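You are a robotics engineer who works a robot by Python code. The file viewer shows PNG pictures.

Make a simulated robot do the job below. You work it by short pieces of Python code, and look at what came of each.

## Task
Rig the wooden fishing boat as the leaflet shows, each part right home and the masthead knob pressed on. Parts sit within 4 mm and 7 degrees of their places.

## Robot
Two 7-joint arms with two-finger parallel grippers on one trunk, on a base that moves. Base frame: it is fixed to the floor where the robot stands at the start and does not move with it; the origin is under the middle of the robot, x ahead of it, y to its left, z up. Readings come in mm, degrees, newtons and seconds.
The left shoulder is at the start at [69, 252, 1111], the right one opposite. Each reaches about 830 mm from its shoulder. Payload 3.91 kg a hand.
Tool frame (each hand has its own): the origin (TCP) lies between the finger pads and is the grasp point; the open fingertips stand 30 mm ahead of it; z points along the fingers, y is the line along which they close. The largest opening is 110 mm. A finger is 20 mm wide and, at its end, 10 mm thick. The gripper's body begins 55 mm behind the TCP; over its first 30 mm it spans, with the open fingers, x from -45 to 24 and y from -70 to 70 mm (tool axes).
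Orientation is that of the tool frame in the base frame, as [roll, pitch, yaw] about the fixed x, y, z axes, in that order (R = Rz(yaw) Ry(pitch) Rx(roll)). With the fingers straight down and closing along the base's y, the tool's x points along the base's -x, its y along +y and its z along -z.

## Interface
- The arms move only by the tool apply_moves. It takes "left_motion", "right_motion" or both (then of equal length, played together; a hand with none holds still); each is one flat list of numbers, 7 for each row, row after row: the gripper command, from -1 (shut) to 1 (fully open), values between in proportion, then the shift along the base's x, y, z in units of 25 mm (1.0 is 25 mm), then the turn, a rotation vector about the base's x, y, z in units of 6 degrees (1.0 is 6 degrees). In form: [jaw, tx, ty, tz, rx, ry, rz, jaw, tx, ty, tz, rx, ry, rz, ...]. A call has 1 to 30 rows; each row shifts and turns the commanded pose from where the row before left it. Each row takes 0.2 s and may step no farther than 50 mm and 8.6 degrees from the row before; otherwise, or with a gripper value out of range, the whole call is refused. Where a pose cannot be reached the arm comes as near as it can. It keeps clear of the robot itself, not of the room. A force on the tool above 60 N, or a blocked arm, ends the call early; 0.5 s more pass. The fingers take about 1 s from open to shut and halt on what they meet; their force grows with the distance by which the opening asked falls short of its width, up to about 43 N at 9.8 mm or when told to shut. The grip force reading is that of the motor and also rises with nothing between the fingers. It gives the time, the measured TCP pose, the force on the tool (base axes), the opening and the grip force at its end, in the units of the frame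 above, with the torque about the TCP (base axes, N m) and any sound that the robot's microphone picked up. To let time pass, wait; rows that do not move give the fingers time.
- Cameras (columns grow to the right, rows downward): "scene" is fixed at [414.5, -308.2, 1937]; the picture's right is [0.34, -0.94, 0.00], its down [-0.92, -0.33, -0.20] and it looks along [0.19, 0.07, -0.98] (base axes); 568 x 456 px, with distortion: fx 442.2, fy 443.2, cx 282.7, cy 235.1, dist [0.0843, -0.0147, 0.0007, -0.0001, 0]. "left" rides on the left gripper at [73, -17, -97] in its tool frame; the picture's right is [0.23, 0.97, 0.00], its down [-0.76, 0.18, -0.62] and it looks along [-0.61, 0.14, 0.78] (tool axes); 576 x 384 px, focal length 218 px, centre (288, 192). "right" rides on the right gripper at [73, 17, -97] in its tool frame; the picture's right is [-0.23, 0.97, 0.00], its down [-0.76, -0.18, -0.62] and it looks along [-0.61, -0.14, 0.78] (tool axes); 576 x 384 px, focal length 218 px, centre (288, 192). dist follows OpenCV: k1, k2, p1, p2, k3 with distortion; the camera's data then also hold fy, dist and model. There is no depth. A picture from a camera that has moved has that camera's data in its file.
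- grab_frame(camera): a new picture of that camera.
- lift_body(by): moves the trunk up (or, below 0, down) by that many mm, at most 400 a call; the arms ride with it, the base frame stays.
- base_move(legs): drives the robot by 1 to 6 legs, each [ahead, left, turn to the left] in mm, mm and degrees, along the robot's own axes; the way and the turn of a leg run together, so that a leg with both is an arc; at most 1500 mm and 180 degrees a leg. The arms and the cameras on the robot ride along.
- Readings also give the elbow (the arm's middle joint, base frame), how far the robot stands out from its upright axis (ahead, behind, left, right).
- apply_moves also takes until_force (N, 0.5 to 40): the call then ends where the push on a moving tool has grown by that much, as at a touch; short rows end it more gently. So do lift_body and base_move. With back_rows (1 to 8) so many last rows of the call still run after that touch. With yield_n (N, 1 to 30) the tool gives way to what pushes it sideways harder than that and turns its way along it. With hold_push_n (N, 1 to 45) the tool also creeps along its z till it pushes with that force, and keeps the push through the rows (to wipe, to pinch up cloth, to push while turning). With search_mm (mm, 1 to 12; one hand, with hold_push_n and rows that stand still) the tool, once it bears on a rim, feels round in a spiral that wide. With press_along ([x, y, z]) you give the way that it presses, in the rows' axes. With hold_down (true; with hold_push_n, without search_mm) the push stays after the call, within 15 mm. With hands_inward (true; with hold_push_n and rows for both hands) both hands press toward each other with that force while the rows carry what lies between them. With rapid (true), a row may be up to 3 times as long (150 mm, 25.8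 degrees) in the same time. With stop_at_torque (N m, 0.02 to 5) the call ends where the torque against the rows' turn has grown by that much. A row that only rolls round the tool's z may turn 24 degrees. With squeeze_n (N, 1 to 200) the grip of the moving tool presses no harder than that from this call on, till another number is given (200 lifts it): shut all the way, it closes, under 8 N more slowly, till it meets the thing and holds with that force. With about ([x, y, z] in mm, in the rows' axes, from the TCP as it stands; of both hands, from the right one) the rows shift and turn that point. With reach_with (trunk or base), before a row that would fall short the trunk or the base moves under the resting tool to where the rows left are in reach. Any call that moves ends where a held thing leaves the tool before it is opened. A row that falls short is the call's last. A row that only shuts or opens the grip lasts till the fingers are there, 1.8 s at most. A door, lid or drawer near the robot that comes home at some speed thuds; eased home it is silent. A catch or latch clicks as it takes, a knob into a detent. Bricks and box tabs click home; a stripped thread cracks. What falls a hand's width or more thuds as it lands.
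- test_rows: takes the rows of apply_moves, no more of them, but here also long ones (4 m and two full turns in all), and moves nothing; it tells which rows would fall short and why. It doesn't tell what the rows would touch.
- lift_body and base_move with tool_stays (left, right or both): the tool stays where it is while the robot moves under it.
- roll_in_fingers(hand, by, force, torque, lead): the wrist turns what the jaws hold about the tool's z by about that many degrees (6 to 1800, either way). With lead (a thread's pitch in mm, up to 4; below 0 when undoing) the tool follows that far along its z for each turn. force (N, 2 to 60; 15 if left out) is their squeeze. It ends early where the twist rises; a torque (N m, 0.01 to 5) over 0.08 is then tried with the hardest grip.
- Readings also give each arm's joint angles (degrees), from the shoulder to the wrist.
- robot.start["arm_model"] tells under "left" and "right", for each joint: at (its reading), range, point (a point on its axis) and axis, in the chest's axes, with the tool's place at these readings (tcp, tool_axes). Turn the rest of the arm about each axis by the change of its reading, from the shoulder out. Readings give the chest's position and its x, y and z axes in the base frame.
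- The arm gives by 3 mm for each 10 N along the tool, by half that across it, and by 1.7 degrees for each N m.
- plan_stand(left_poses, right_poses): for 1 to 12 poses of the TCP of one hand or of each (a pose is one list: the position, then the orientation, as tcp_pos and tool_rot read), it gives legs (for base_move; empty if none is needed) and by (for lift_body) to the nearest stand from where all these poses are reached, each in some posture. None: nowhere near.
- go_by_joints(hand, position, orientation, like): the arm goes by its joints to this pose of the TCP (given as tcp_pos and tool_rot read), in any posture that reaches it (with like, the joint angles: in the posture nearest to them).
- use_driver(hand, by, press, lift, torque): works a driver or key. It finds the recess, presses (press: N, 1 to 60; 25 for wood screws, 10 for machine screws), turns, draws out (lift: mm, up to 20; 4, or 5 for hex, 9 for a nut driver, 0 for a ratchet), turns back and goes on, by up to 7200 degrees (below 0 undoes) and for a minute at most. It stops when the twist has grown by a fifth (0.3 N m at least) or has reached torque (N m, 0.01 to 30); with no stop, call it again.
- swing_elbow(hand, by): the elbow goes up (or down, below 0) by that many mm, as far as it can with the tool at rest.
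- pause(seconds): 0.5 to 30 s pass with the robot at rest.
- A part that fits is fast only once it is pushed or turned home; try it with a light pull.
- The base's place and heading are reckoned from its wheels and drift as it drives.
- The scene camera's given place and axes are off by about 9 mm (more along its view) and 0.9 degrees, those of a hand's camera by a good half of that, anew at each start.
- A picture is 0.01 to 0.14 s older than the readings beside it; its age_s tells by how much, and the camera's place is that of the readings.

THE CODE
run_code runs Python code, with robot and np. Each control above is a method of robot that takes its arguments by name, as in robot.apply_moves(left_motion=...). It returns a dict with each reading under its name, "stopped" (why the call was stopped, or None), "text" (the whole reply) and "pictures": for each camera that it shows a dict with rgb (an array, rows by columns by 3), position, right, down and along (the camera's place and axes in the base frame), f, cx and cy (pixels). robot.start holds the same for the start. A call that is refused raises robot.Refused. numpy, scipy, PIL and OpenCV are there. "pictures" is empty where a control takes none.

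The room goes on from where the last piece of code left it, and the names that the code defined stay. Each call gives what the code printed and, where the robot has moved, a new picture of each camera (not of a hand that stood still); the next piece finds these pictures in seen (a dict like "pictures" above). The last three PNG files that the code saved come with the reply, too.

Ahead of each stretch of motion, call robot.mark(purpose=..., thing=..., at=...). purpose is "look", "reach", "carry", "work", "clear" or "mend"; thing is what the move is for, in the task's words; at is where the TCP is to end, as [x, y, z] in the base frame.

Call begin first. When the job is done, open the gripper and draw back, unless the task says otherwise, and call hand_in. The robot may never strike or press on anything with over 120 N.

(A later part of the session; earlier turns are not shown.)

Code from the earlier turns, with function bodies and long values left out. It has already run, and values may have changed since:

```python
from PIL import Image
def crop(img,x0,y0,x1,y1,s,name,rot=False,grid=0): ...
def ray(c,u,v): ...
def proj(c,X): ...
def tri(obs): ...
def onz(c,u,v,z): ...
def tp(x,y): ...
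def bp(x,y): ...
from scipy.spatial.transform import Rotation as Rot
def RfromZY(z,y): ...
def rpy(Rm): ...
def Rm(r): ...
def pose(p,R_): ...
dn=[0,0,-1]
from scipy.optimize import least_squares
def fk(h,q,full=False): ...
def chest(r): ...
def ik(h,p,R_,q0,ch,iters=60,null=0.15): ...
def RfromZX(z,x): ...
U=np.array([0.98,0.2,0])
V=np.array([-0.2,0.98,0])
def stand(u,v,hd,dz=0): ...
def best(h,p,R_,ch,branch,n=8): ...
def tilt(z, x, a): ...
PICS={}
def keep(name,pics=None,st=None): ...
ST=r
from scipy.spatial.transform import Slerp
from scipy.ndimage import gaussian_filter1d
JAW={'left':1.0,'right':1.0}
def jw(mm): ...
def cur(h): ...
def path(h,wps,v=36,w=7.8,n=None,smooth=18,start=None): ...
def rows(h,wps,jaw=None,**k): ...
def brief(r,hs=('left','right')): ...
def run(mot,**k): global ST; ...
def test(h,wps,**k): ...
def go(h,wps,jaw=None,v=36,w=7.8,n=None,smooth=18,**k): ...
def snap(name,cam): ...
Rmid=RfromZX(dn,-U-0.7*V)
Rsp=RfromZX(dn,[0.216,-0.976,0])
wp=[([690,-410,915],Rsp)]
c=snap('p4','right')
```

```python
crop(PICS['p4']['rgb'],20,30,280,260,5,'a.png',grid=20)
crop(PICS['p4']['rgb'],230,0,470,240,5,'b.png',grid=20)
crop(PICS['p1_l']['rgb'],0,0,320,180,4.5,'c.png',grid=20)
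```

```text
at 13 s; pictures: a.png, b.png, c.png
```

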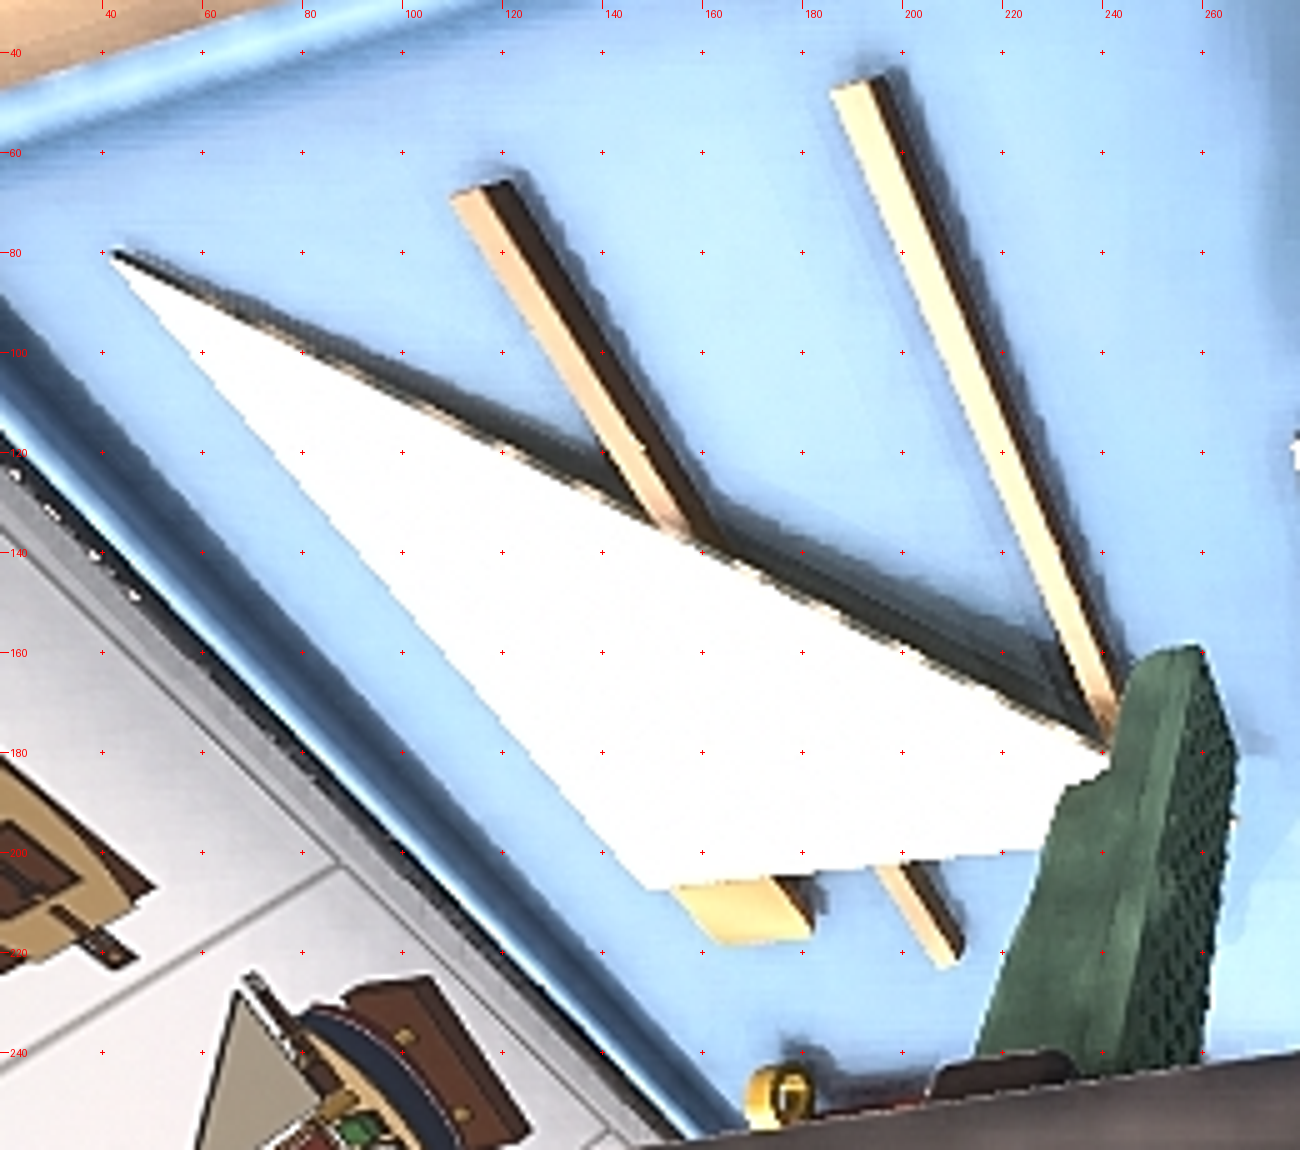

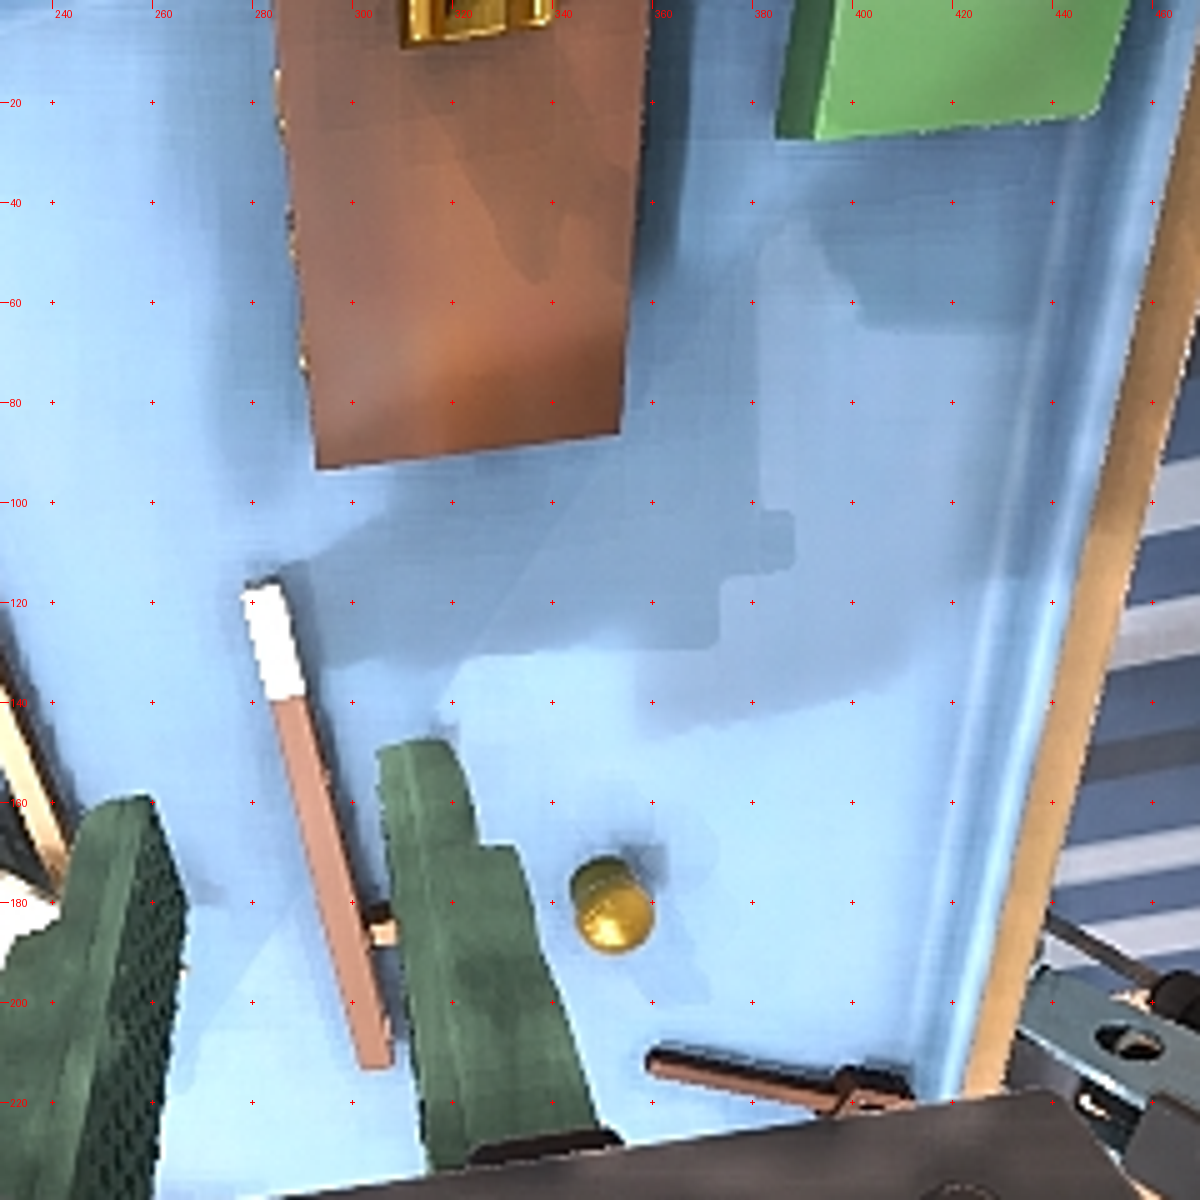

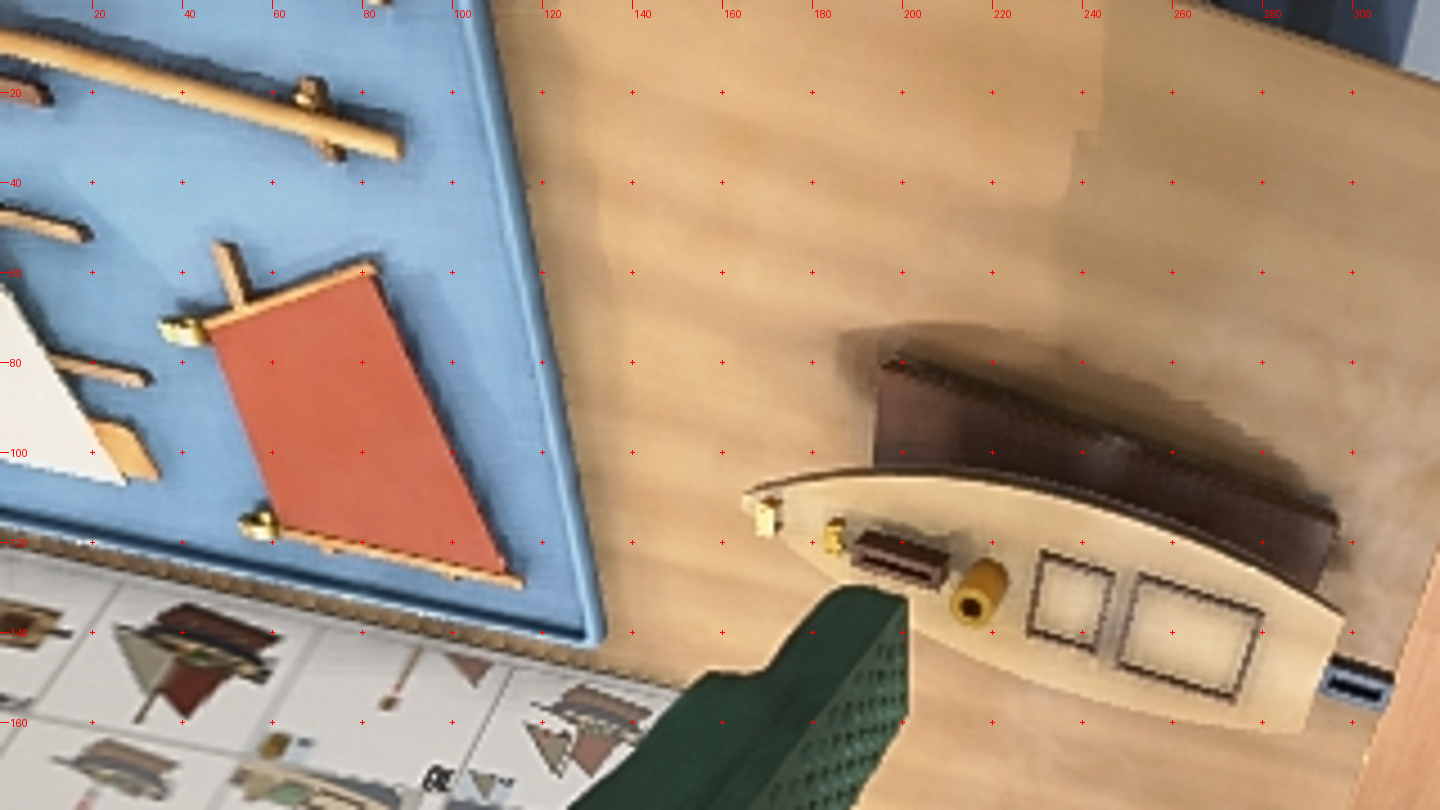

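```python
crop(PICS['p1_r']['rgb'],355,85,540,175,8,'a.png',grid=20)
crop(PICS['p1_l']['rgb'],155,70,320,170,8,'b.png',grid=20)
crop(PICS['p3']['rgb'],230,30,460,210,6,'c.png',grid=20)
```

```text
at 13 s; pictures: a.png, b.png, c.png
```

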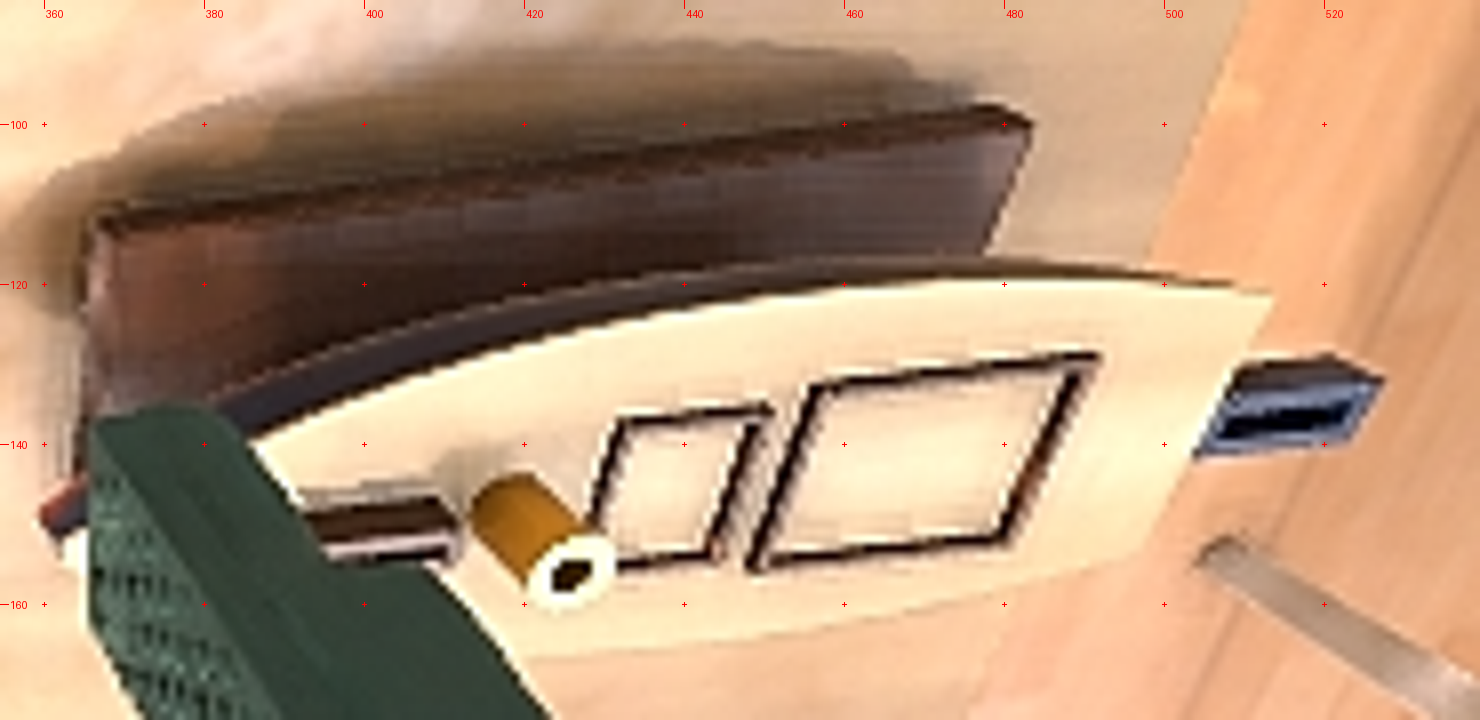

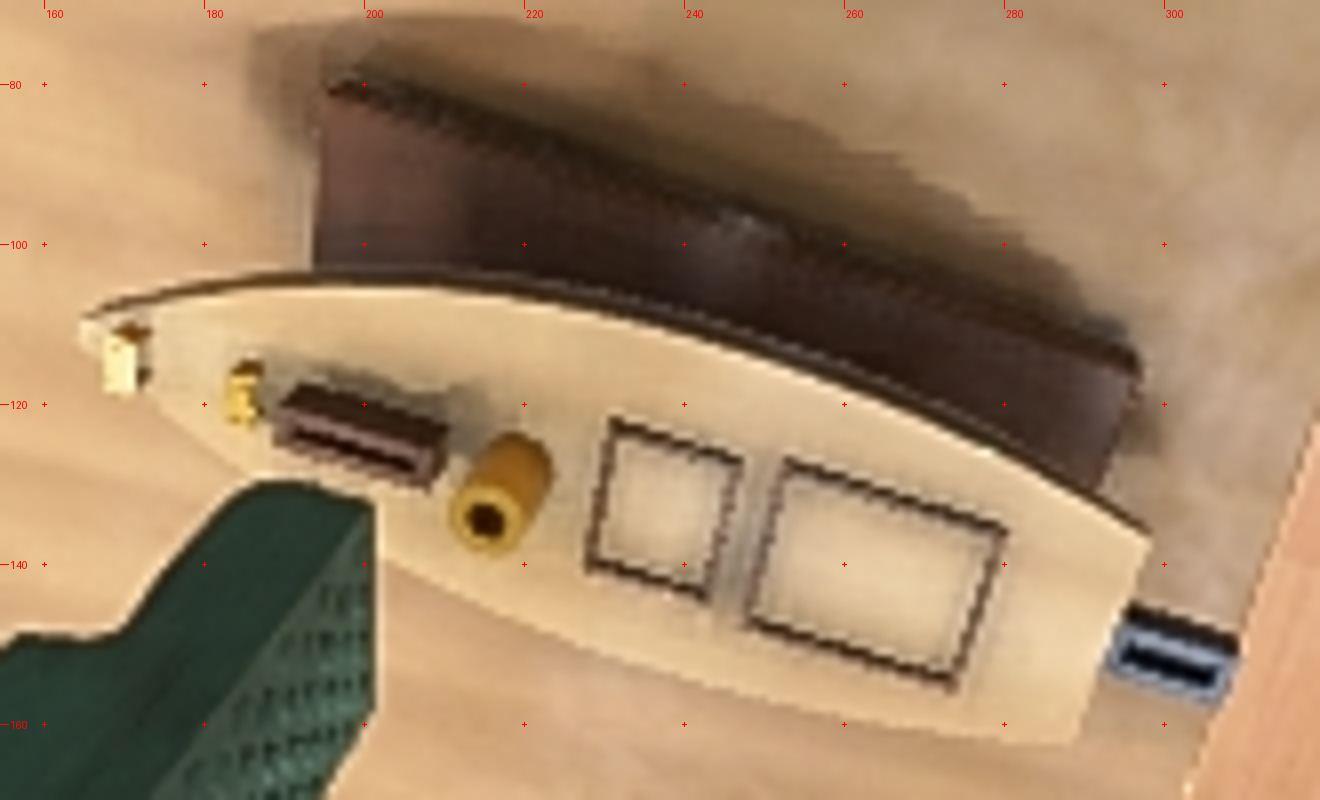

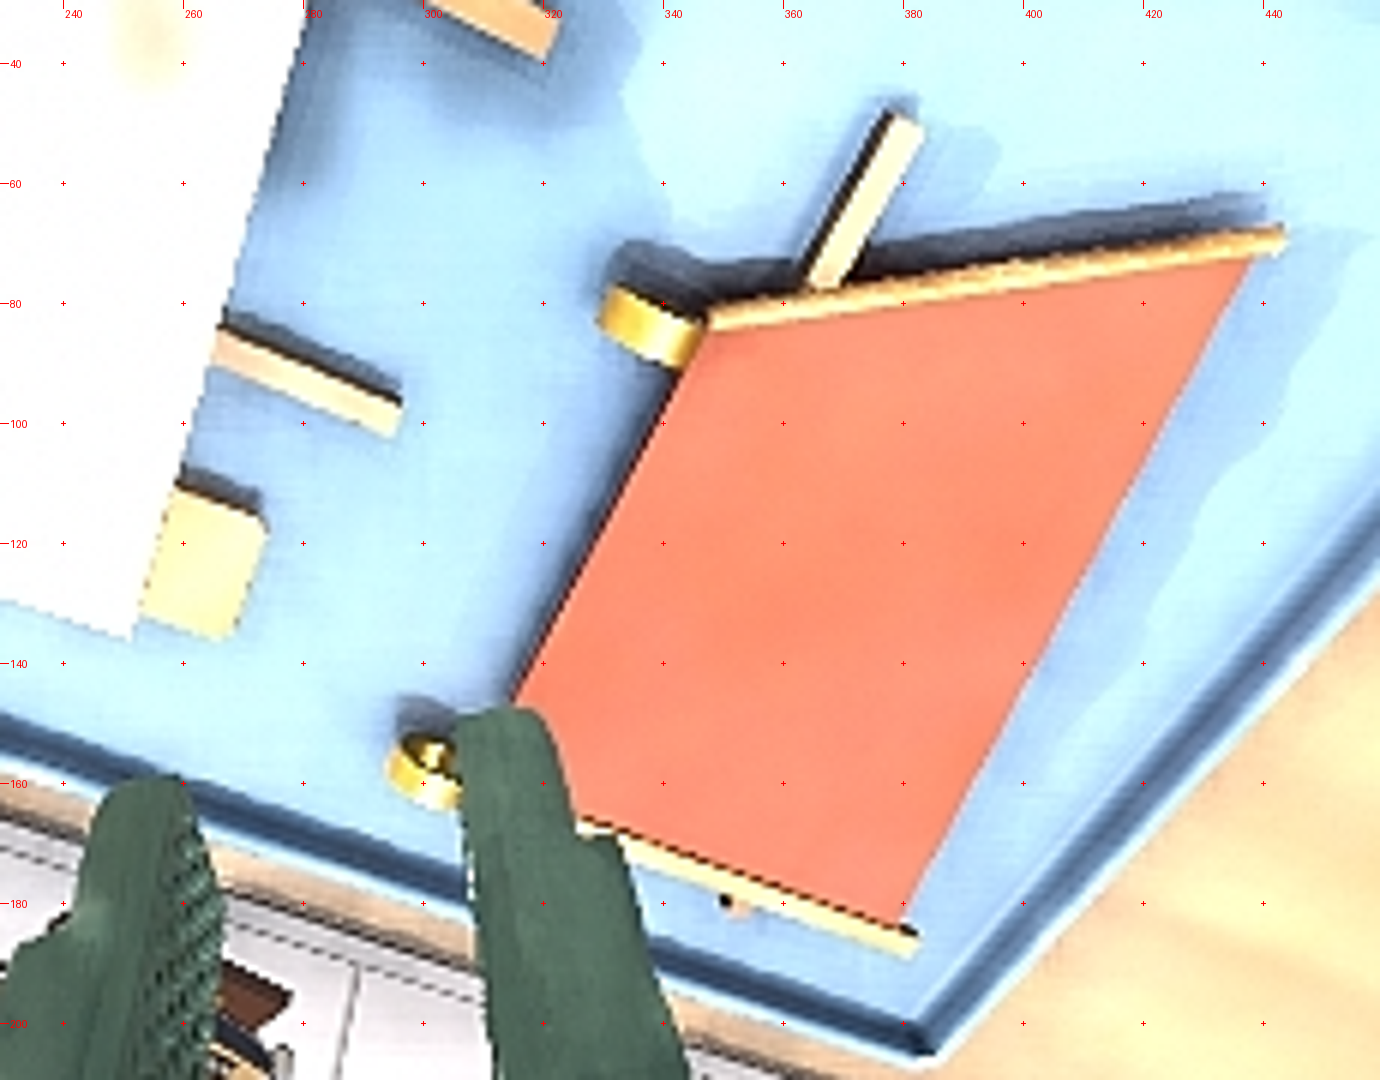

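```python
OBS={}
def O(pic,cr,**pts):
    x0,y0,s=cr
    for n,(X,Y) in pts.items(): OBS.setdefault(n,{})[pic]=(x0+X/s-0.5,y0+Y/s-0.5)
O('p4',(20,30,5),jhead=(108,260),jtack=(645,890),rA0=(464,193),rB0=(850,87),rA1=(952,964))
O('p4',(230,0,5),cabF=(316,471),cabN=(619,433),sptip=(260,588),spheel=(376,1068),hatF=(818,139),hatN=(1097,116),tiltip=(648,1062),knob=(615,914))
O('p3',(100,0,3.3),jhead=(104,317),rA0=(103,101),mfoot=(1367,78))
O('p3',(230,30,6),jtack=(131,641),rA1=(398,421),rB1=(552,42),rC=(907,120),peak=(1286,240),boom=(914,945))
O('p1_r',(90,40,6),rA0=(510,879),rB0=(434,768),rA1=(857,817),rB1=(803,697),rC=(930,645),peak=(1083,597),boom=(1235,881),jtack=(836,932),jclew=(681,681),sptip=(504,631),spheel=(772,575),cabF=(421,626),cabN=(367,527),hatF=(258,456),hatN=(221,352),tilhole=(745,244),tiltip=(742,405),mtop=(554,575),mfoot=(1119,461),knob=(617,461))
O('p0_s',(230,130,6),jhead=(999,247),jtack=(680,213),jclew=(657,534),rA0=(977,389),rA1=(585,338),rB0=(966,529),rB1=(569,478),rC=(426,488),peak=(266,482),boom=(236,143),sptip=(803,630),spheel=(532,599),tilhole=(406,845),tiltip=(475,736),mtop=(715,664),mfoot=(185,591),knob=(603,732),cabF=(857,665),cabN=(839,765),hatF=(893,843),hatN=(878,928))
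O('p1_l',(0,0,4.5),jtack=(127,485),rA1=(152,380),rB1=(91,236),rC=(226,245),peak=(378,267),boom=(523,583),mfoot=(403,150),spheel=(52,98))
O('p1_r',(355,85,8),sock=(570,575),sternS=(1274,295),sternP=(1133,556),rslot=(1283,419),cSF=(815,390),cSA=(1094,360),cPA=(1006,543),cPF=(753,566),stSA=(1033,124),stSF=(100,238))
O('p1_l',(155,70,8),sock=(486,521),sternS=(1153,541),sternP=(1074,742),rslot=(1168,665),cSF=(787,465),cSA=(1003,532),cPA=(953,686),cPF=(748,622),bow=(78,327),stSA=(1143,375),stSF=(326,98),jslot=(352,449),hoop1=(120,366),hoop2=(243,405))
O('p0_s',(55,120,7),sock=(637,291),sternS=(157,313),sternP=(215,133),rslot=(133,211),cSF=(455,350),cSA=(277,312),cPA=(316,180),cPF=(492,215),bow=(991,400),jslot=(763,332),hoop1=(935,378),hoop2=(853,359))
O('p0_l',(220,160,7),sock=(446,497),sternS=(950,381),bow=(117,396),cSF=(648,390),cSA=(831,404),cPA=(799,501),cPF=(628,491),hoop1=(160,423),hoop2=(245,428))
O('p0_l',(0,90,6),tilhole=(629,211),tiltip=(641,338),sptip=(387,477),spheel=(681,482),mtop=(436,447),rA0=(398,691),rB0=(309,582),jclew=(568,563),cabF=(277,470),cabN=(214,368))
O('p0_r',(200,140,6),tilhole=(635,287),tiltip=(627,383),sptip=(420,563),mtop=(471,527),mfoot=(967,375),rC=(787,521),cabF=(365,588),cabN=(327,532))
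def camid(n):
    c=PICS[n]
    if 'dist' in c: return 's'
    return c['hand'][0] if 'hand' in c else n[-1]
CAL={'r':np.zeros(6),'l':np.zeros(6),'s':np.zeros(6),'d':np.zeros(3)}
def cc(n,cal=None,extra=None):
    cal=cal or CAL;c=dict(PICS[n]);k=camid(n);x=cal[k]
    A=np.stack([c['right'],c['down'],c['along']],1);u_,_,vt=np.linalg.svd(A);A=u_@vt
    p=c['position']+A@x[:3];A=A@Rot.from_rotvec(np.radians(x[3:])).as_matrix()
    if n.startswith('p0') and k!='s':
        D=Rm([0,0,cal['d'][2]]);o=np.array([600,-100,0]);p=D@(p-o)+o+[cal['d'][0],cal['d'][1],0];A=D@A
    if extra is not None:
        p=p+extra[:3];A=Rot.from_rotvec(np.radians(extra[3:])).as_matrix()@A
    c.update(position=p,right=A[:,0],down=A[:,1],along=A[:,2]);return c
PT={};EX={}
FOBS=[] # (pic, tool point function, uv)
def BA(verbose=True,sx=0.5,sr=0.08):
    names=[n for n in OBS if len(OBS[n])>1]
    pics=sorted({p for n in names for p in OBS[n]});hp=[p for p in pics if camid(p)!='s']
    X0=np.array([tri([(cc(p),*uv) for p,uv in OBS[n].items()])[0] for n in names])
    idx={p:([i for i,n in enumerate(names) if p in OBS[n]],np.array([OBS[n][p] for n in names if p in OBS[n]])) for p in pics}
    def un(x): return {'r':x[:6],'l':x[6:12],'s':x[12:18],'d':x[18:21]},x[21:21+6*len(hp)].reshape(-1,6),x[21+6*len(hp):].reshape(-1,3)
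    sig=np.r_[[3]*3,[.4]*3,[3]*3,[.4]*3,[8,8,14],[.8]*3,[6,6,.5],([sx]*3+[sr]*3)*len(hp)]
    def res(x):
        cal,ex,X=un(x);out=[x[:len(sig)]/sig]
        for p in pics:
            c=cc(p,cal,ex[hp.index(p)] if p in hp else None)
            out.append(((np.atleast_2d(proj(c,X[idx[p][0]]))-idx[p][1])/0.4).ravel())
        for f in FOBS: out.append(f(cal))
        return np.concatenate(out)
    x0=np.r_[CAL['r'],CAL['l'],CAL['s'],CAL['d'],np.zeros(6*len(hp)),X0.ravel()]
    s=least_squares(res,x0,loss='soft_l1',f_scale=1.5,x_scale='jac',max_nfev=30)
    cal,ex,X=un(s.x);CAL.update(cal);sd=np.sqrt(np.diag(np.linalg.inv(s.jac.T@s.jac)))
    for p,e in zip(hp,ex):EX[p]=e
    for k,sl in zip('rlsd',(slice(0,6),slice(6,12),slice(12,18),slice(18,21))):print(k,CAL[k].round(2),'+-',sd[sl].round(2))
    for i,n in enumerate(names):
        PT[n]=X[i];e={p:np.abs(proj(cc(p,None,EX.get(p)),X[i])-uv).max().round(1) for p,uv in OBS[n].items()}
        if verbose: print(n,X[i].round(1),sd[len(sig)+3*i:len(sig)+3*i+3].round(1),{k:float(v) for k,v in e.items() if v>0.7})
BA()
```

```text
r [ 0.72 -5.5  -2.55 -0.02  0.32 -0.47] +- [1.14 1.98 2.2  0.15 0.15 0.19]
l [ 0.45  0.56 -0.86  0.4   0.41 -0.04] +- [2.1  2.37 2.28 0.2  0.17 0.18]
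s [-9.29  1.44 15.51 -0.15  0.54 -0.32] +- [5.21 5.43 3.14 0.28 0.25 0.17]
d [1.38 3.85 0.13] +- [1.25 1.42 0.15]
jhead [ 886.4 -452.1  821.3] [1.2 1.  3.1] {}
jtack [ 854.  -317.5  822.2] [1.  0.9 3.1] {}
rA0 [ 821.8 -462.   825.2] [1. 1. 3.] {}
rB0 [ 760.  -475.3  826. ] [1.  1.  3.2] {}
rA1 [ 786.1 -296.1  823.9] [0.9 0.9 3. ] {}
cabF [ 686.5 -448.   840.8] [1.  1.1 3. ] {}
cabN [ 643.6 -453.1  841.1] [1.  1.1 3. ] {'p1_r': 0.8}
sptip [ 695.7 -425.   824.1] [0.9 1.1 3. ] {}
spheel [ 670.5 -311.7  823.9] [0.9 1.  2.9] {}
hatF [ 622.2 -486.4  833.5] [1.1 1.2 3.1] {}
hatN [ 586.3 -488.7  831.4] [1.2 1.2 3. ] {'p1_r': 1.2, 'p0_s': 0.8}
tiltip [ 606.  -311.1  821.3] [1.  1.1 2.9] {}
knob [ 624.4 -359.6  828.5] [1.  1.1 2.9] {}
mfoot [ 621.2 -173.8  832.4] [1.  1.  2.8] {}
rB1 [ 725.2 -309.6  822.8] [0.9 0.9 3. ] {}
rC [ 700.7 -254.1  823.5] [0.9 0.9 2.9] {}
peak [ 677.  -189.2  828.4] [0.9 1.  2.9] {}
boom [ 814.2 -125.8  830.8] [1.1 1.  3. ] {}
jclew [ 709.8 -352.5  840.1] [1.3 1.3 3.3] {}
tilhole [ 551.3 -298.4  827.1] [1.1 1.3 3.1] {}
mtop [ 668.1 -393.9  831.3] [1.2 1.3 3.2] {}
sock [654.  113.8 946.9] [1.6 1.3 3.4] {}
sternS [598.4 273.  911.9] [1.9 2.1 3.9] {}
sternP [665.6 282.5 910.5] [2.  2.2 4.1] {}
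rslot [628.7 294.4 913.1] [1.9 2.3 4. ] {}
cSF [621.6 175.6 914.6] [1.7 1.6 3.6] {}
cSA [611.8 234.3 918. ] [1.8 1.9 3.7] {}
cPA [660.1 241.7 917. ] [1.9 1.9 3.8] {}
cPF [668.9 182.6 915.5] [1.8 1.6 3.7] {}
stSA [583.2 265.1 830.8] [1.9 2.2 4.4] {}
stSF [617.4  27.6 826.7] [1.6 1.2 3.8] {}
bow [669.4   3.9 910.6] [1.5 1.1 3.4] {}
jslot [659.4  76.6 930.9] [1.7 1.2 3.7] {}
hoop1 [666.7  19.8 923.8] [1.6 1.1 3.4] {}
hoop2 [663.8  48.  922.5] [1.6 1.2 3.4] {}
at 13 s; pictures: none, as the robot has not moved
```

```python
from PIL import ImageDraw
def addtool(n,st,h): PICS[n]=dict(PICS[n]);PICS[n]['tp']=np.array(st[h+'_tcp_pos']);PICS[n]['tR']=Rm(st[h+'_tool_rot']);PICS[n]['hand']=h
# camera in the tool frame (nominal)
def camtool(n):
    c=PICS[n];A=np.stack([c['right'],c['down'],c['along']],1)
    return c['tR'].T@(c['position']-c['tp']),c['tR'].T@A
for n in('p3','p4'):print(camtool(n))
addtool('p0_l',robot.start,'left');addtool('p0_r',robot.start,'right');print(camtool('p0_l'));print(camtool('p0_r'))
def show(n,box,s,name,lines=(),pts=(),grid=20,gam=None,rot=False,img=None):
    x0,y0,x1,y1=box;a=PICS[n]['rgb'] if img is None else img
    if gam: a=(255*(a/255.)**gam).astype(np.uint8)
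    crop(a,x0,y0,x1,y1,s,name,grid=grid);im=Image.open(name);d=ImageDraw.Draw(im);c=cc(n)
    f=lambda X:[tuple(q) for q in ((np.atleast_2d(proj(c,X))-[x0,y0]+0.5)*s)]
    for l in lines:d.line(f(l),fill=(255,0,255),width=1)
    for p in pts:
        (u,v),=f([p]);d.line([(u-5,v),(u+5,v)],fill=(0,255,255));d.line([(u,v-5),(u,v+5)],fill=(0,255,255))
    if rot: im=im.rotate(180)
    im.save(name)
def fingers(n,w):
    c=PICS[n];return [np.array([[10,s*w/2,-40],[10,s*w/2,30],[-10,s*w/2,30],[-10,s*w/2,-40]])@c['tR'].T+c['tp'] for s in(1,-1)]
show('p4',(200,130,360,260),9,'a.png',fingers('p4',30.2),gam=0.7)
show('p0_r',(120,120,480,270),4.2,'b.png',fingers('p0_r',109.9),gam=0.6)
show('p0_l',(90,115,450,265),4.2,'c.png',fingers('p0_l',109.9),gam=0.6)
```

```text
(array([ 71.76337631,  16.21474357, -97.15384661]), array([[-0.22836229, -0.76182645, -0.60614008],
       [ 0.9735551 , -0.17994815, -0.14052093],
       [-0.00210061, -0.62215819,  0.78280555]]))
(array([ 72.7633327 ,  16.09167486, -96.57709571]), array([[-0.22737921, -0.76169609, -0.60671961],
       [ 0.97378406, -0.17719127, -0.14264773],
       [ 0.00111038, -0.62328205,  0.78203665]]))
(array([ 71.42956183, -16.87535766, -96.6       ]), array([[ 0.22730057, -0.76211282, -0.60614639],
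       [ 0.9738982 ,  0.17857013,  0.14064229],
       [ 0.001     , -0.6223    ,  0.7828    ]]))
(array([ 73.43165318,  18.07186518, -96.9       ]), array([[-0.22750075, -0.76111317, -0.60754674],
       [ 0.97379855, -0.17877188, -0.14083985],
       [-0.0014    , -0.6236    ,  0.7817    ]]))
at 13 s; pictures: a.png, b.png, c.png
```

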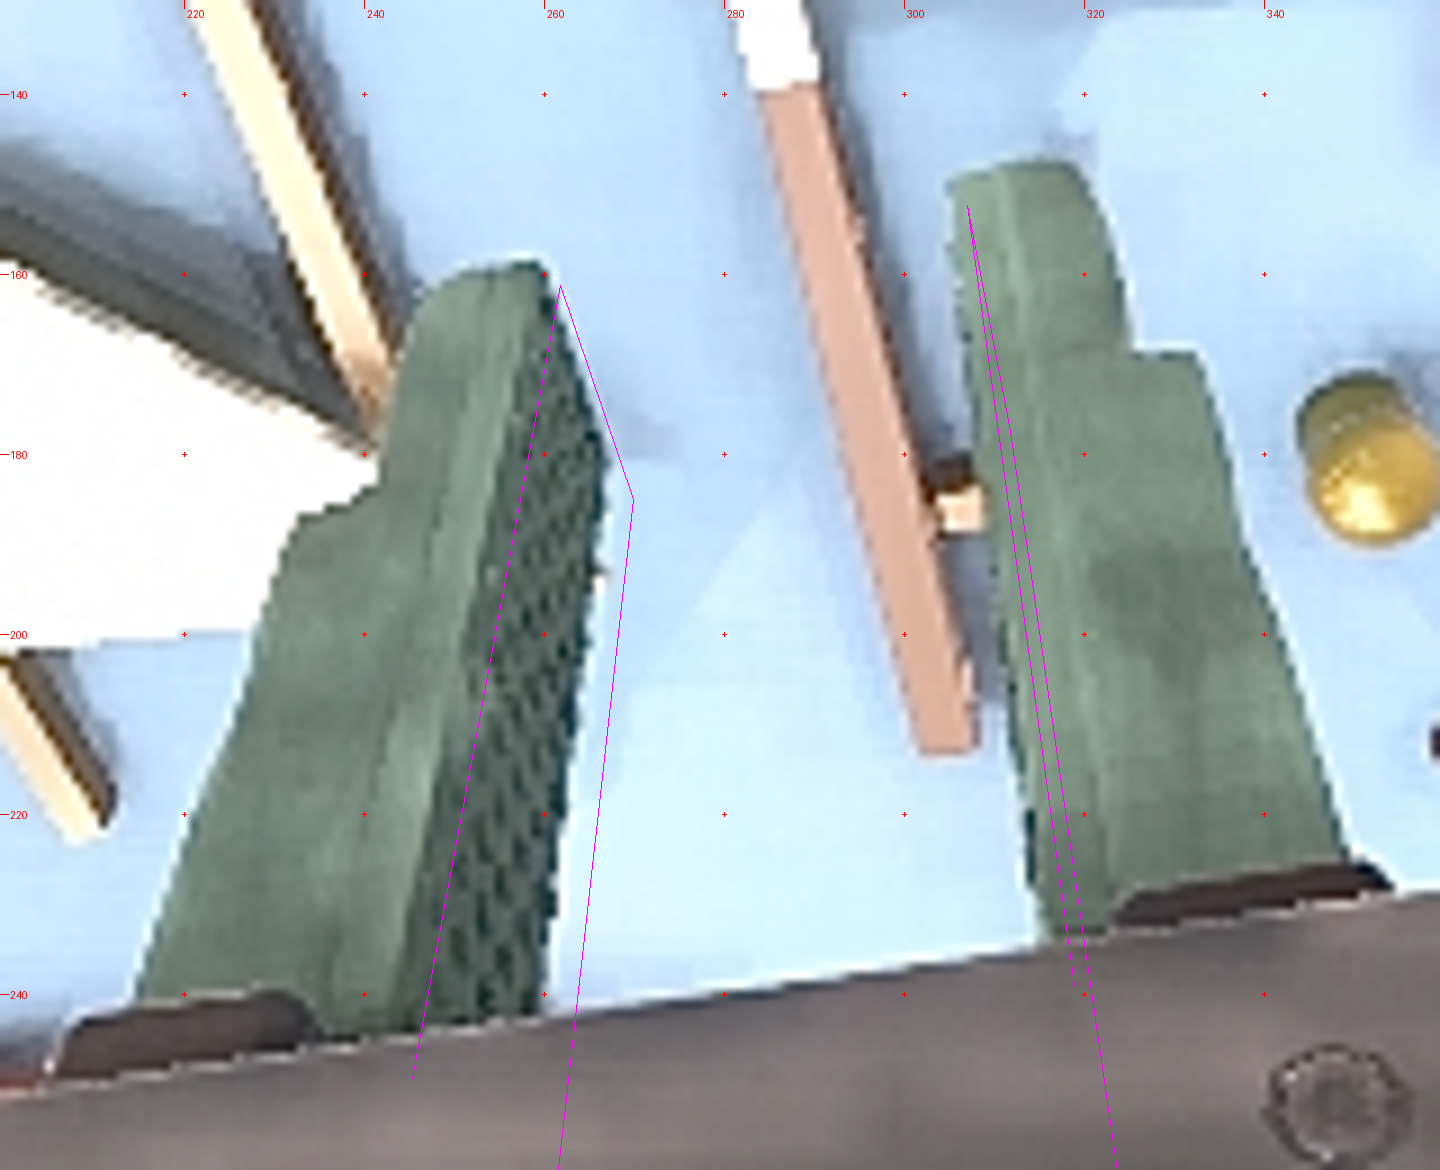

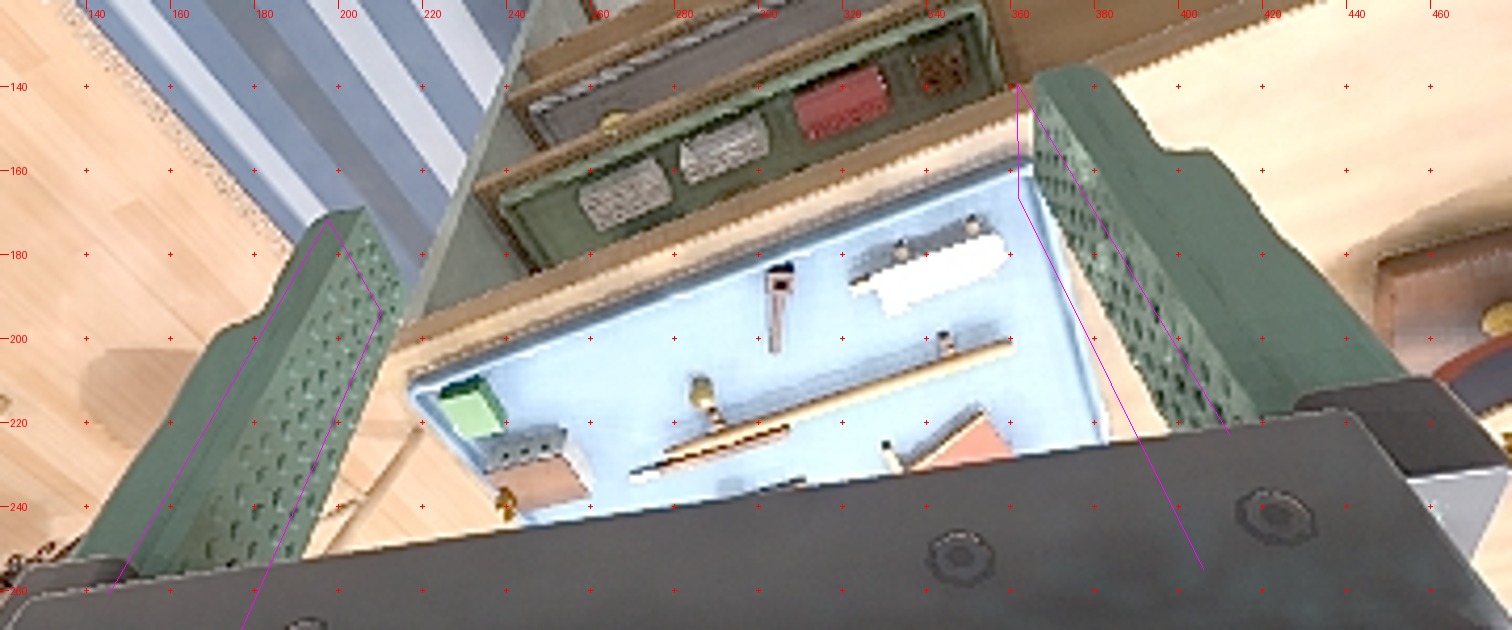

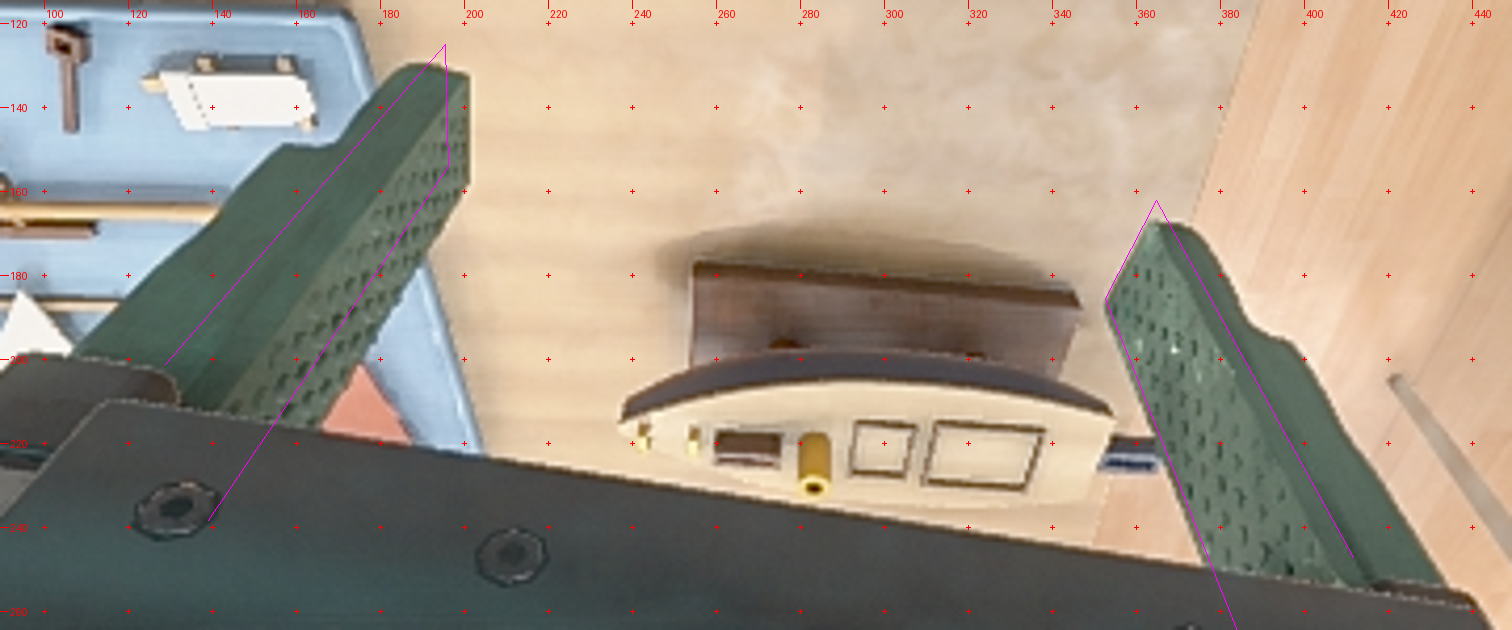

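```python
def mosaic(items,name,r=14,s=12,cols=4,gam=0.6):
    W=2*r*s;im=Image.new('RGB',(W*cols,W*((len(items)+cols-1)//cols)))
    for i,(n,u,v) in enumerate(items):
        a=(255*(PICS[n]['rgb']/255.)**gam).astype(np.uint8);a=np.pad(a,((r,r),(r,r),(0,0)))
        u,v=int(round(u)),int(round(v));t=Image.fromarray(a[v:v+2*r,u:u+2*r]).resize((W,W),Image.BICUBIC);d=ImageDraw.Draw(t)
        for x in range(u-r,u+r):
            for y in range(v-r,v+r):
                if x%5==0 and y%5==0:
                    X,Y=(x-u+r+.5)*s,(y-v+r+.5)*s;d.line([(X-2,Y),(X+2,Y)],fill=(255,0,0));d.line([(X,Y-2),(X,Y+2)],fill=(255,0,0))
        for x in range(u-r,u+r):
            if x%5==0:d.text(((x-u+r+.5)*s-8,0),str(x),fill=(255,0,0))
        for y in range(v-r,v+r):
            if y%5==0:d.text((0,(y-v+r+.5)*s-5),str(y),fill=(255,0,0))
        d.text((W-70,W-12),n,fill=(255,255,0));d.rectangle([0,0,W-1,W-1],outline=(0,0,0))
        im.paste(t,((i%cols)*W,(i//cols)*W))
    im.save(name)
mosaic([('p0_r',134,281),('p0_r',191,273),('p0_r',348,253),('p0_r',423,243),('p0_l',132,236),('p0_l',211,247),('p0_l',376,270),('p0_l',434,278)],'a.png')
mosaic([('p2_r',208,178),('p1_r',208,178),('p2_r',366,150),('p1_r',366,150),('p1_l',200,145),('p0_l',200,145),('p1_l',358,177),('p0_l',358,177)],'b.png',r=18,s=10,gam=0.8)
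```

```text
at 13 s; pictures: a.png, b.png
```

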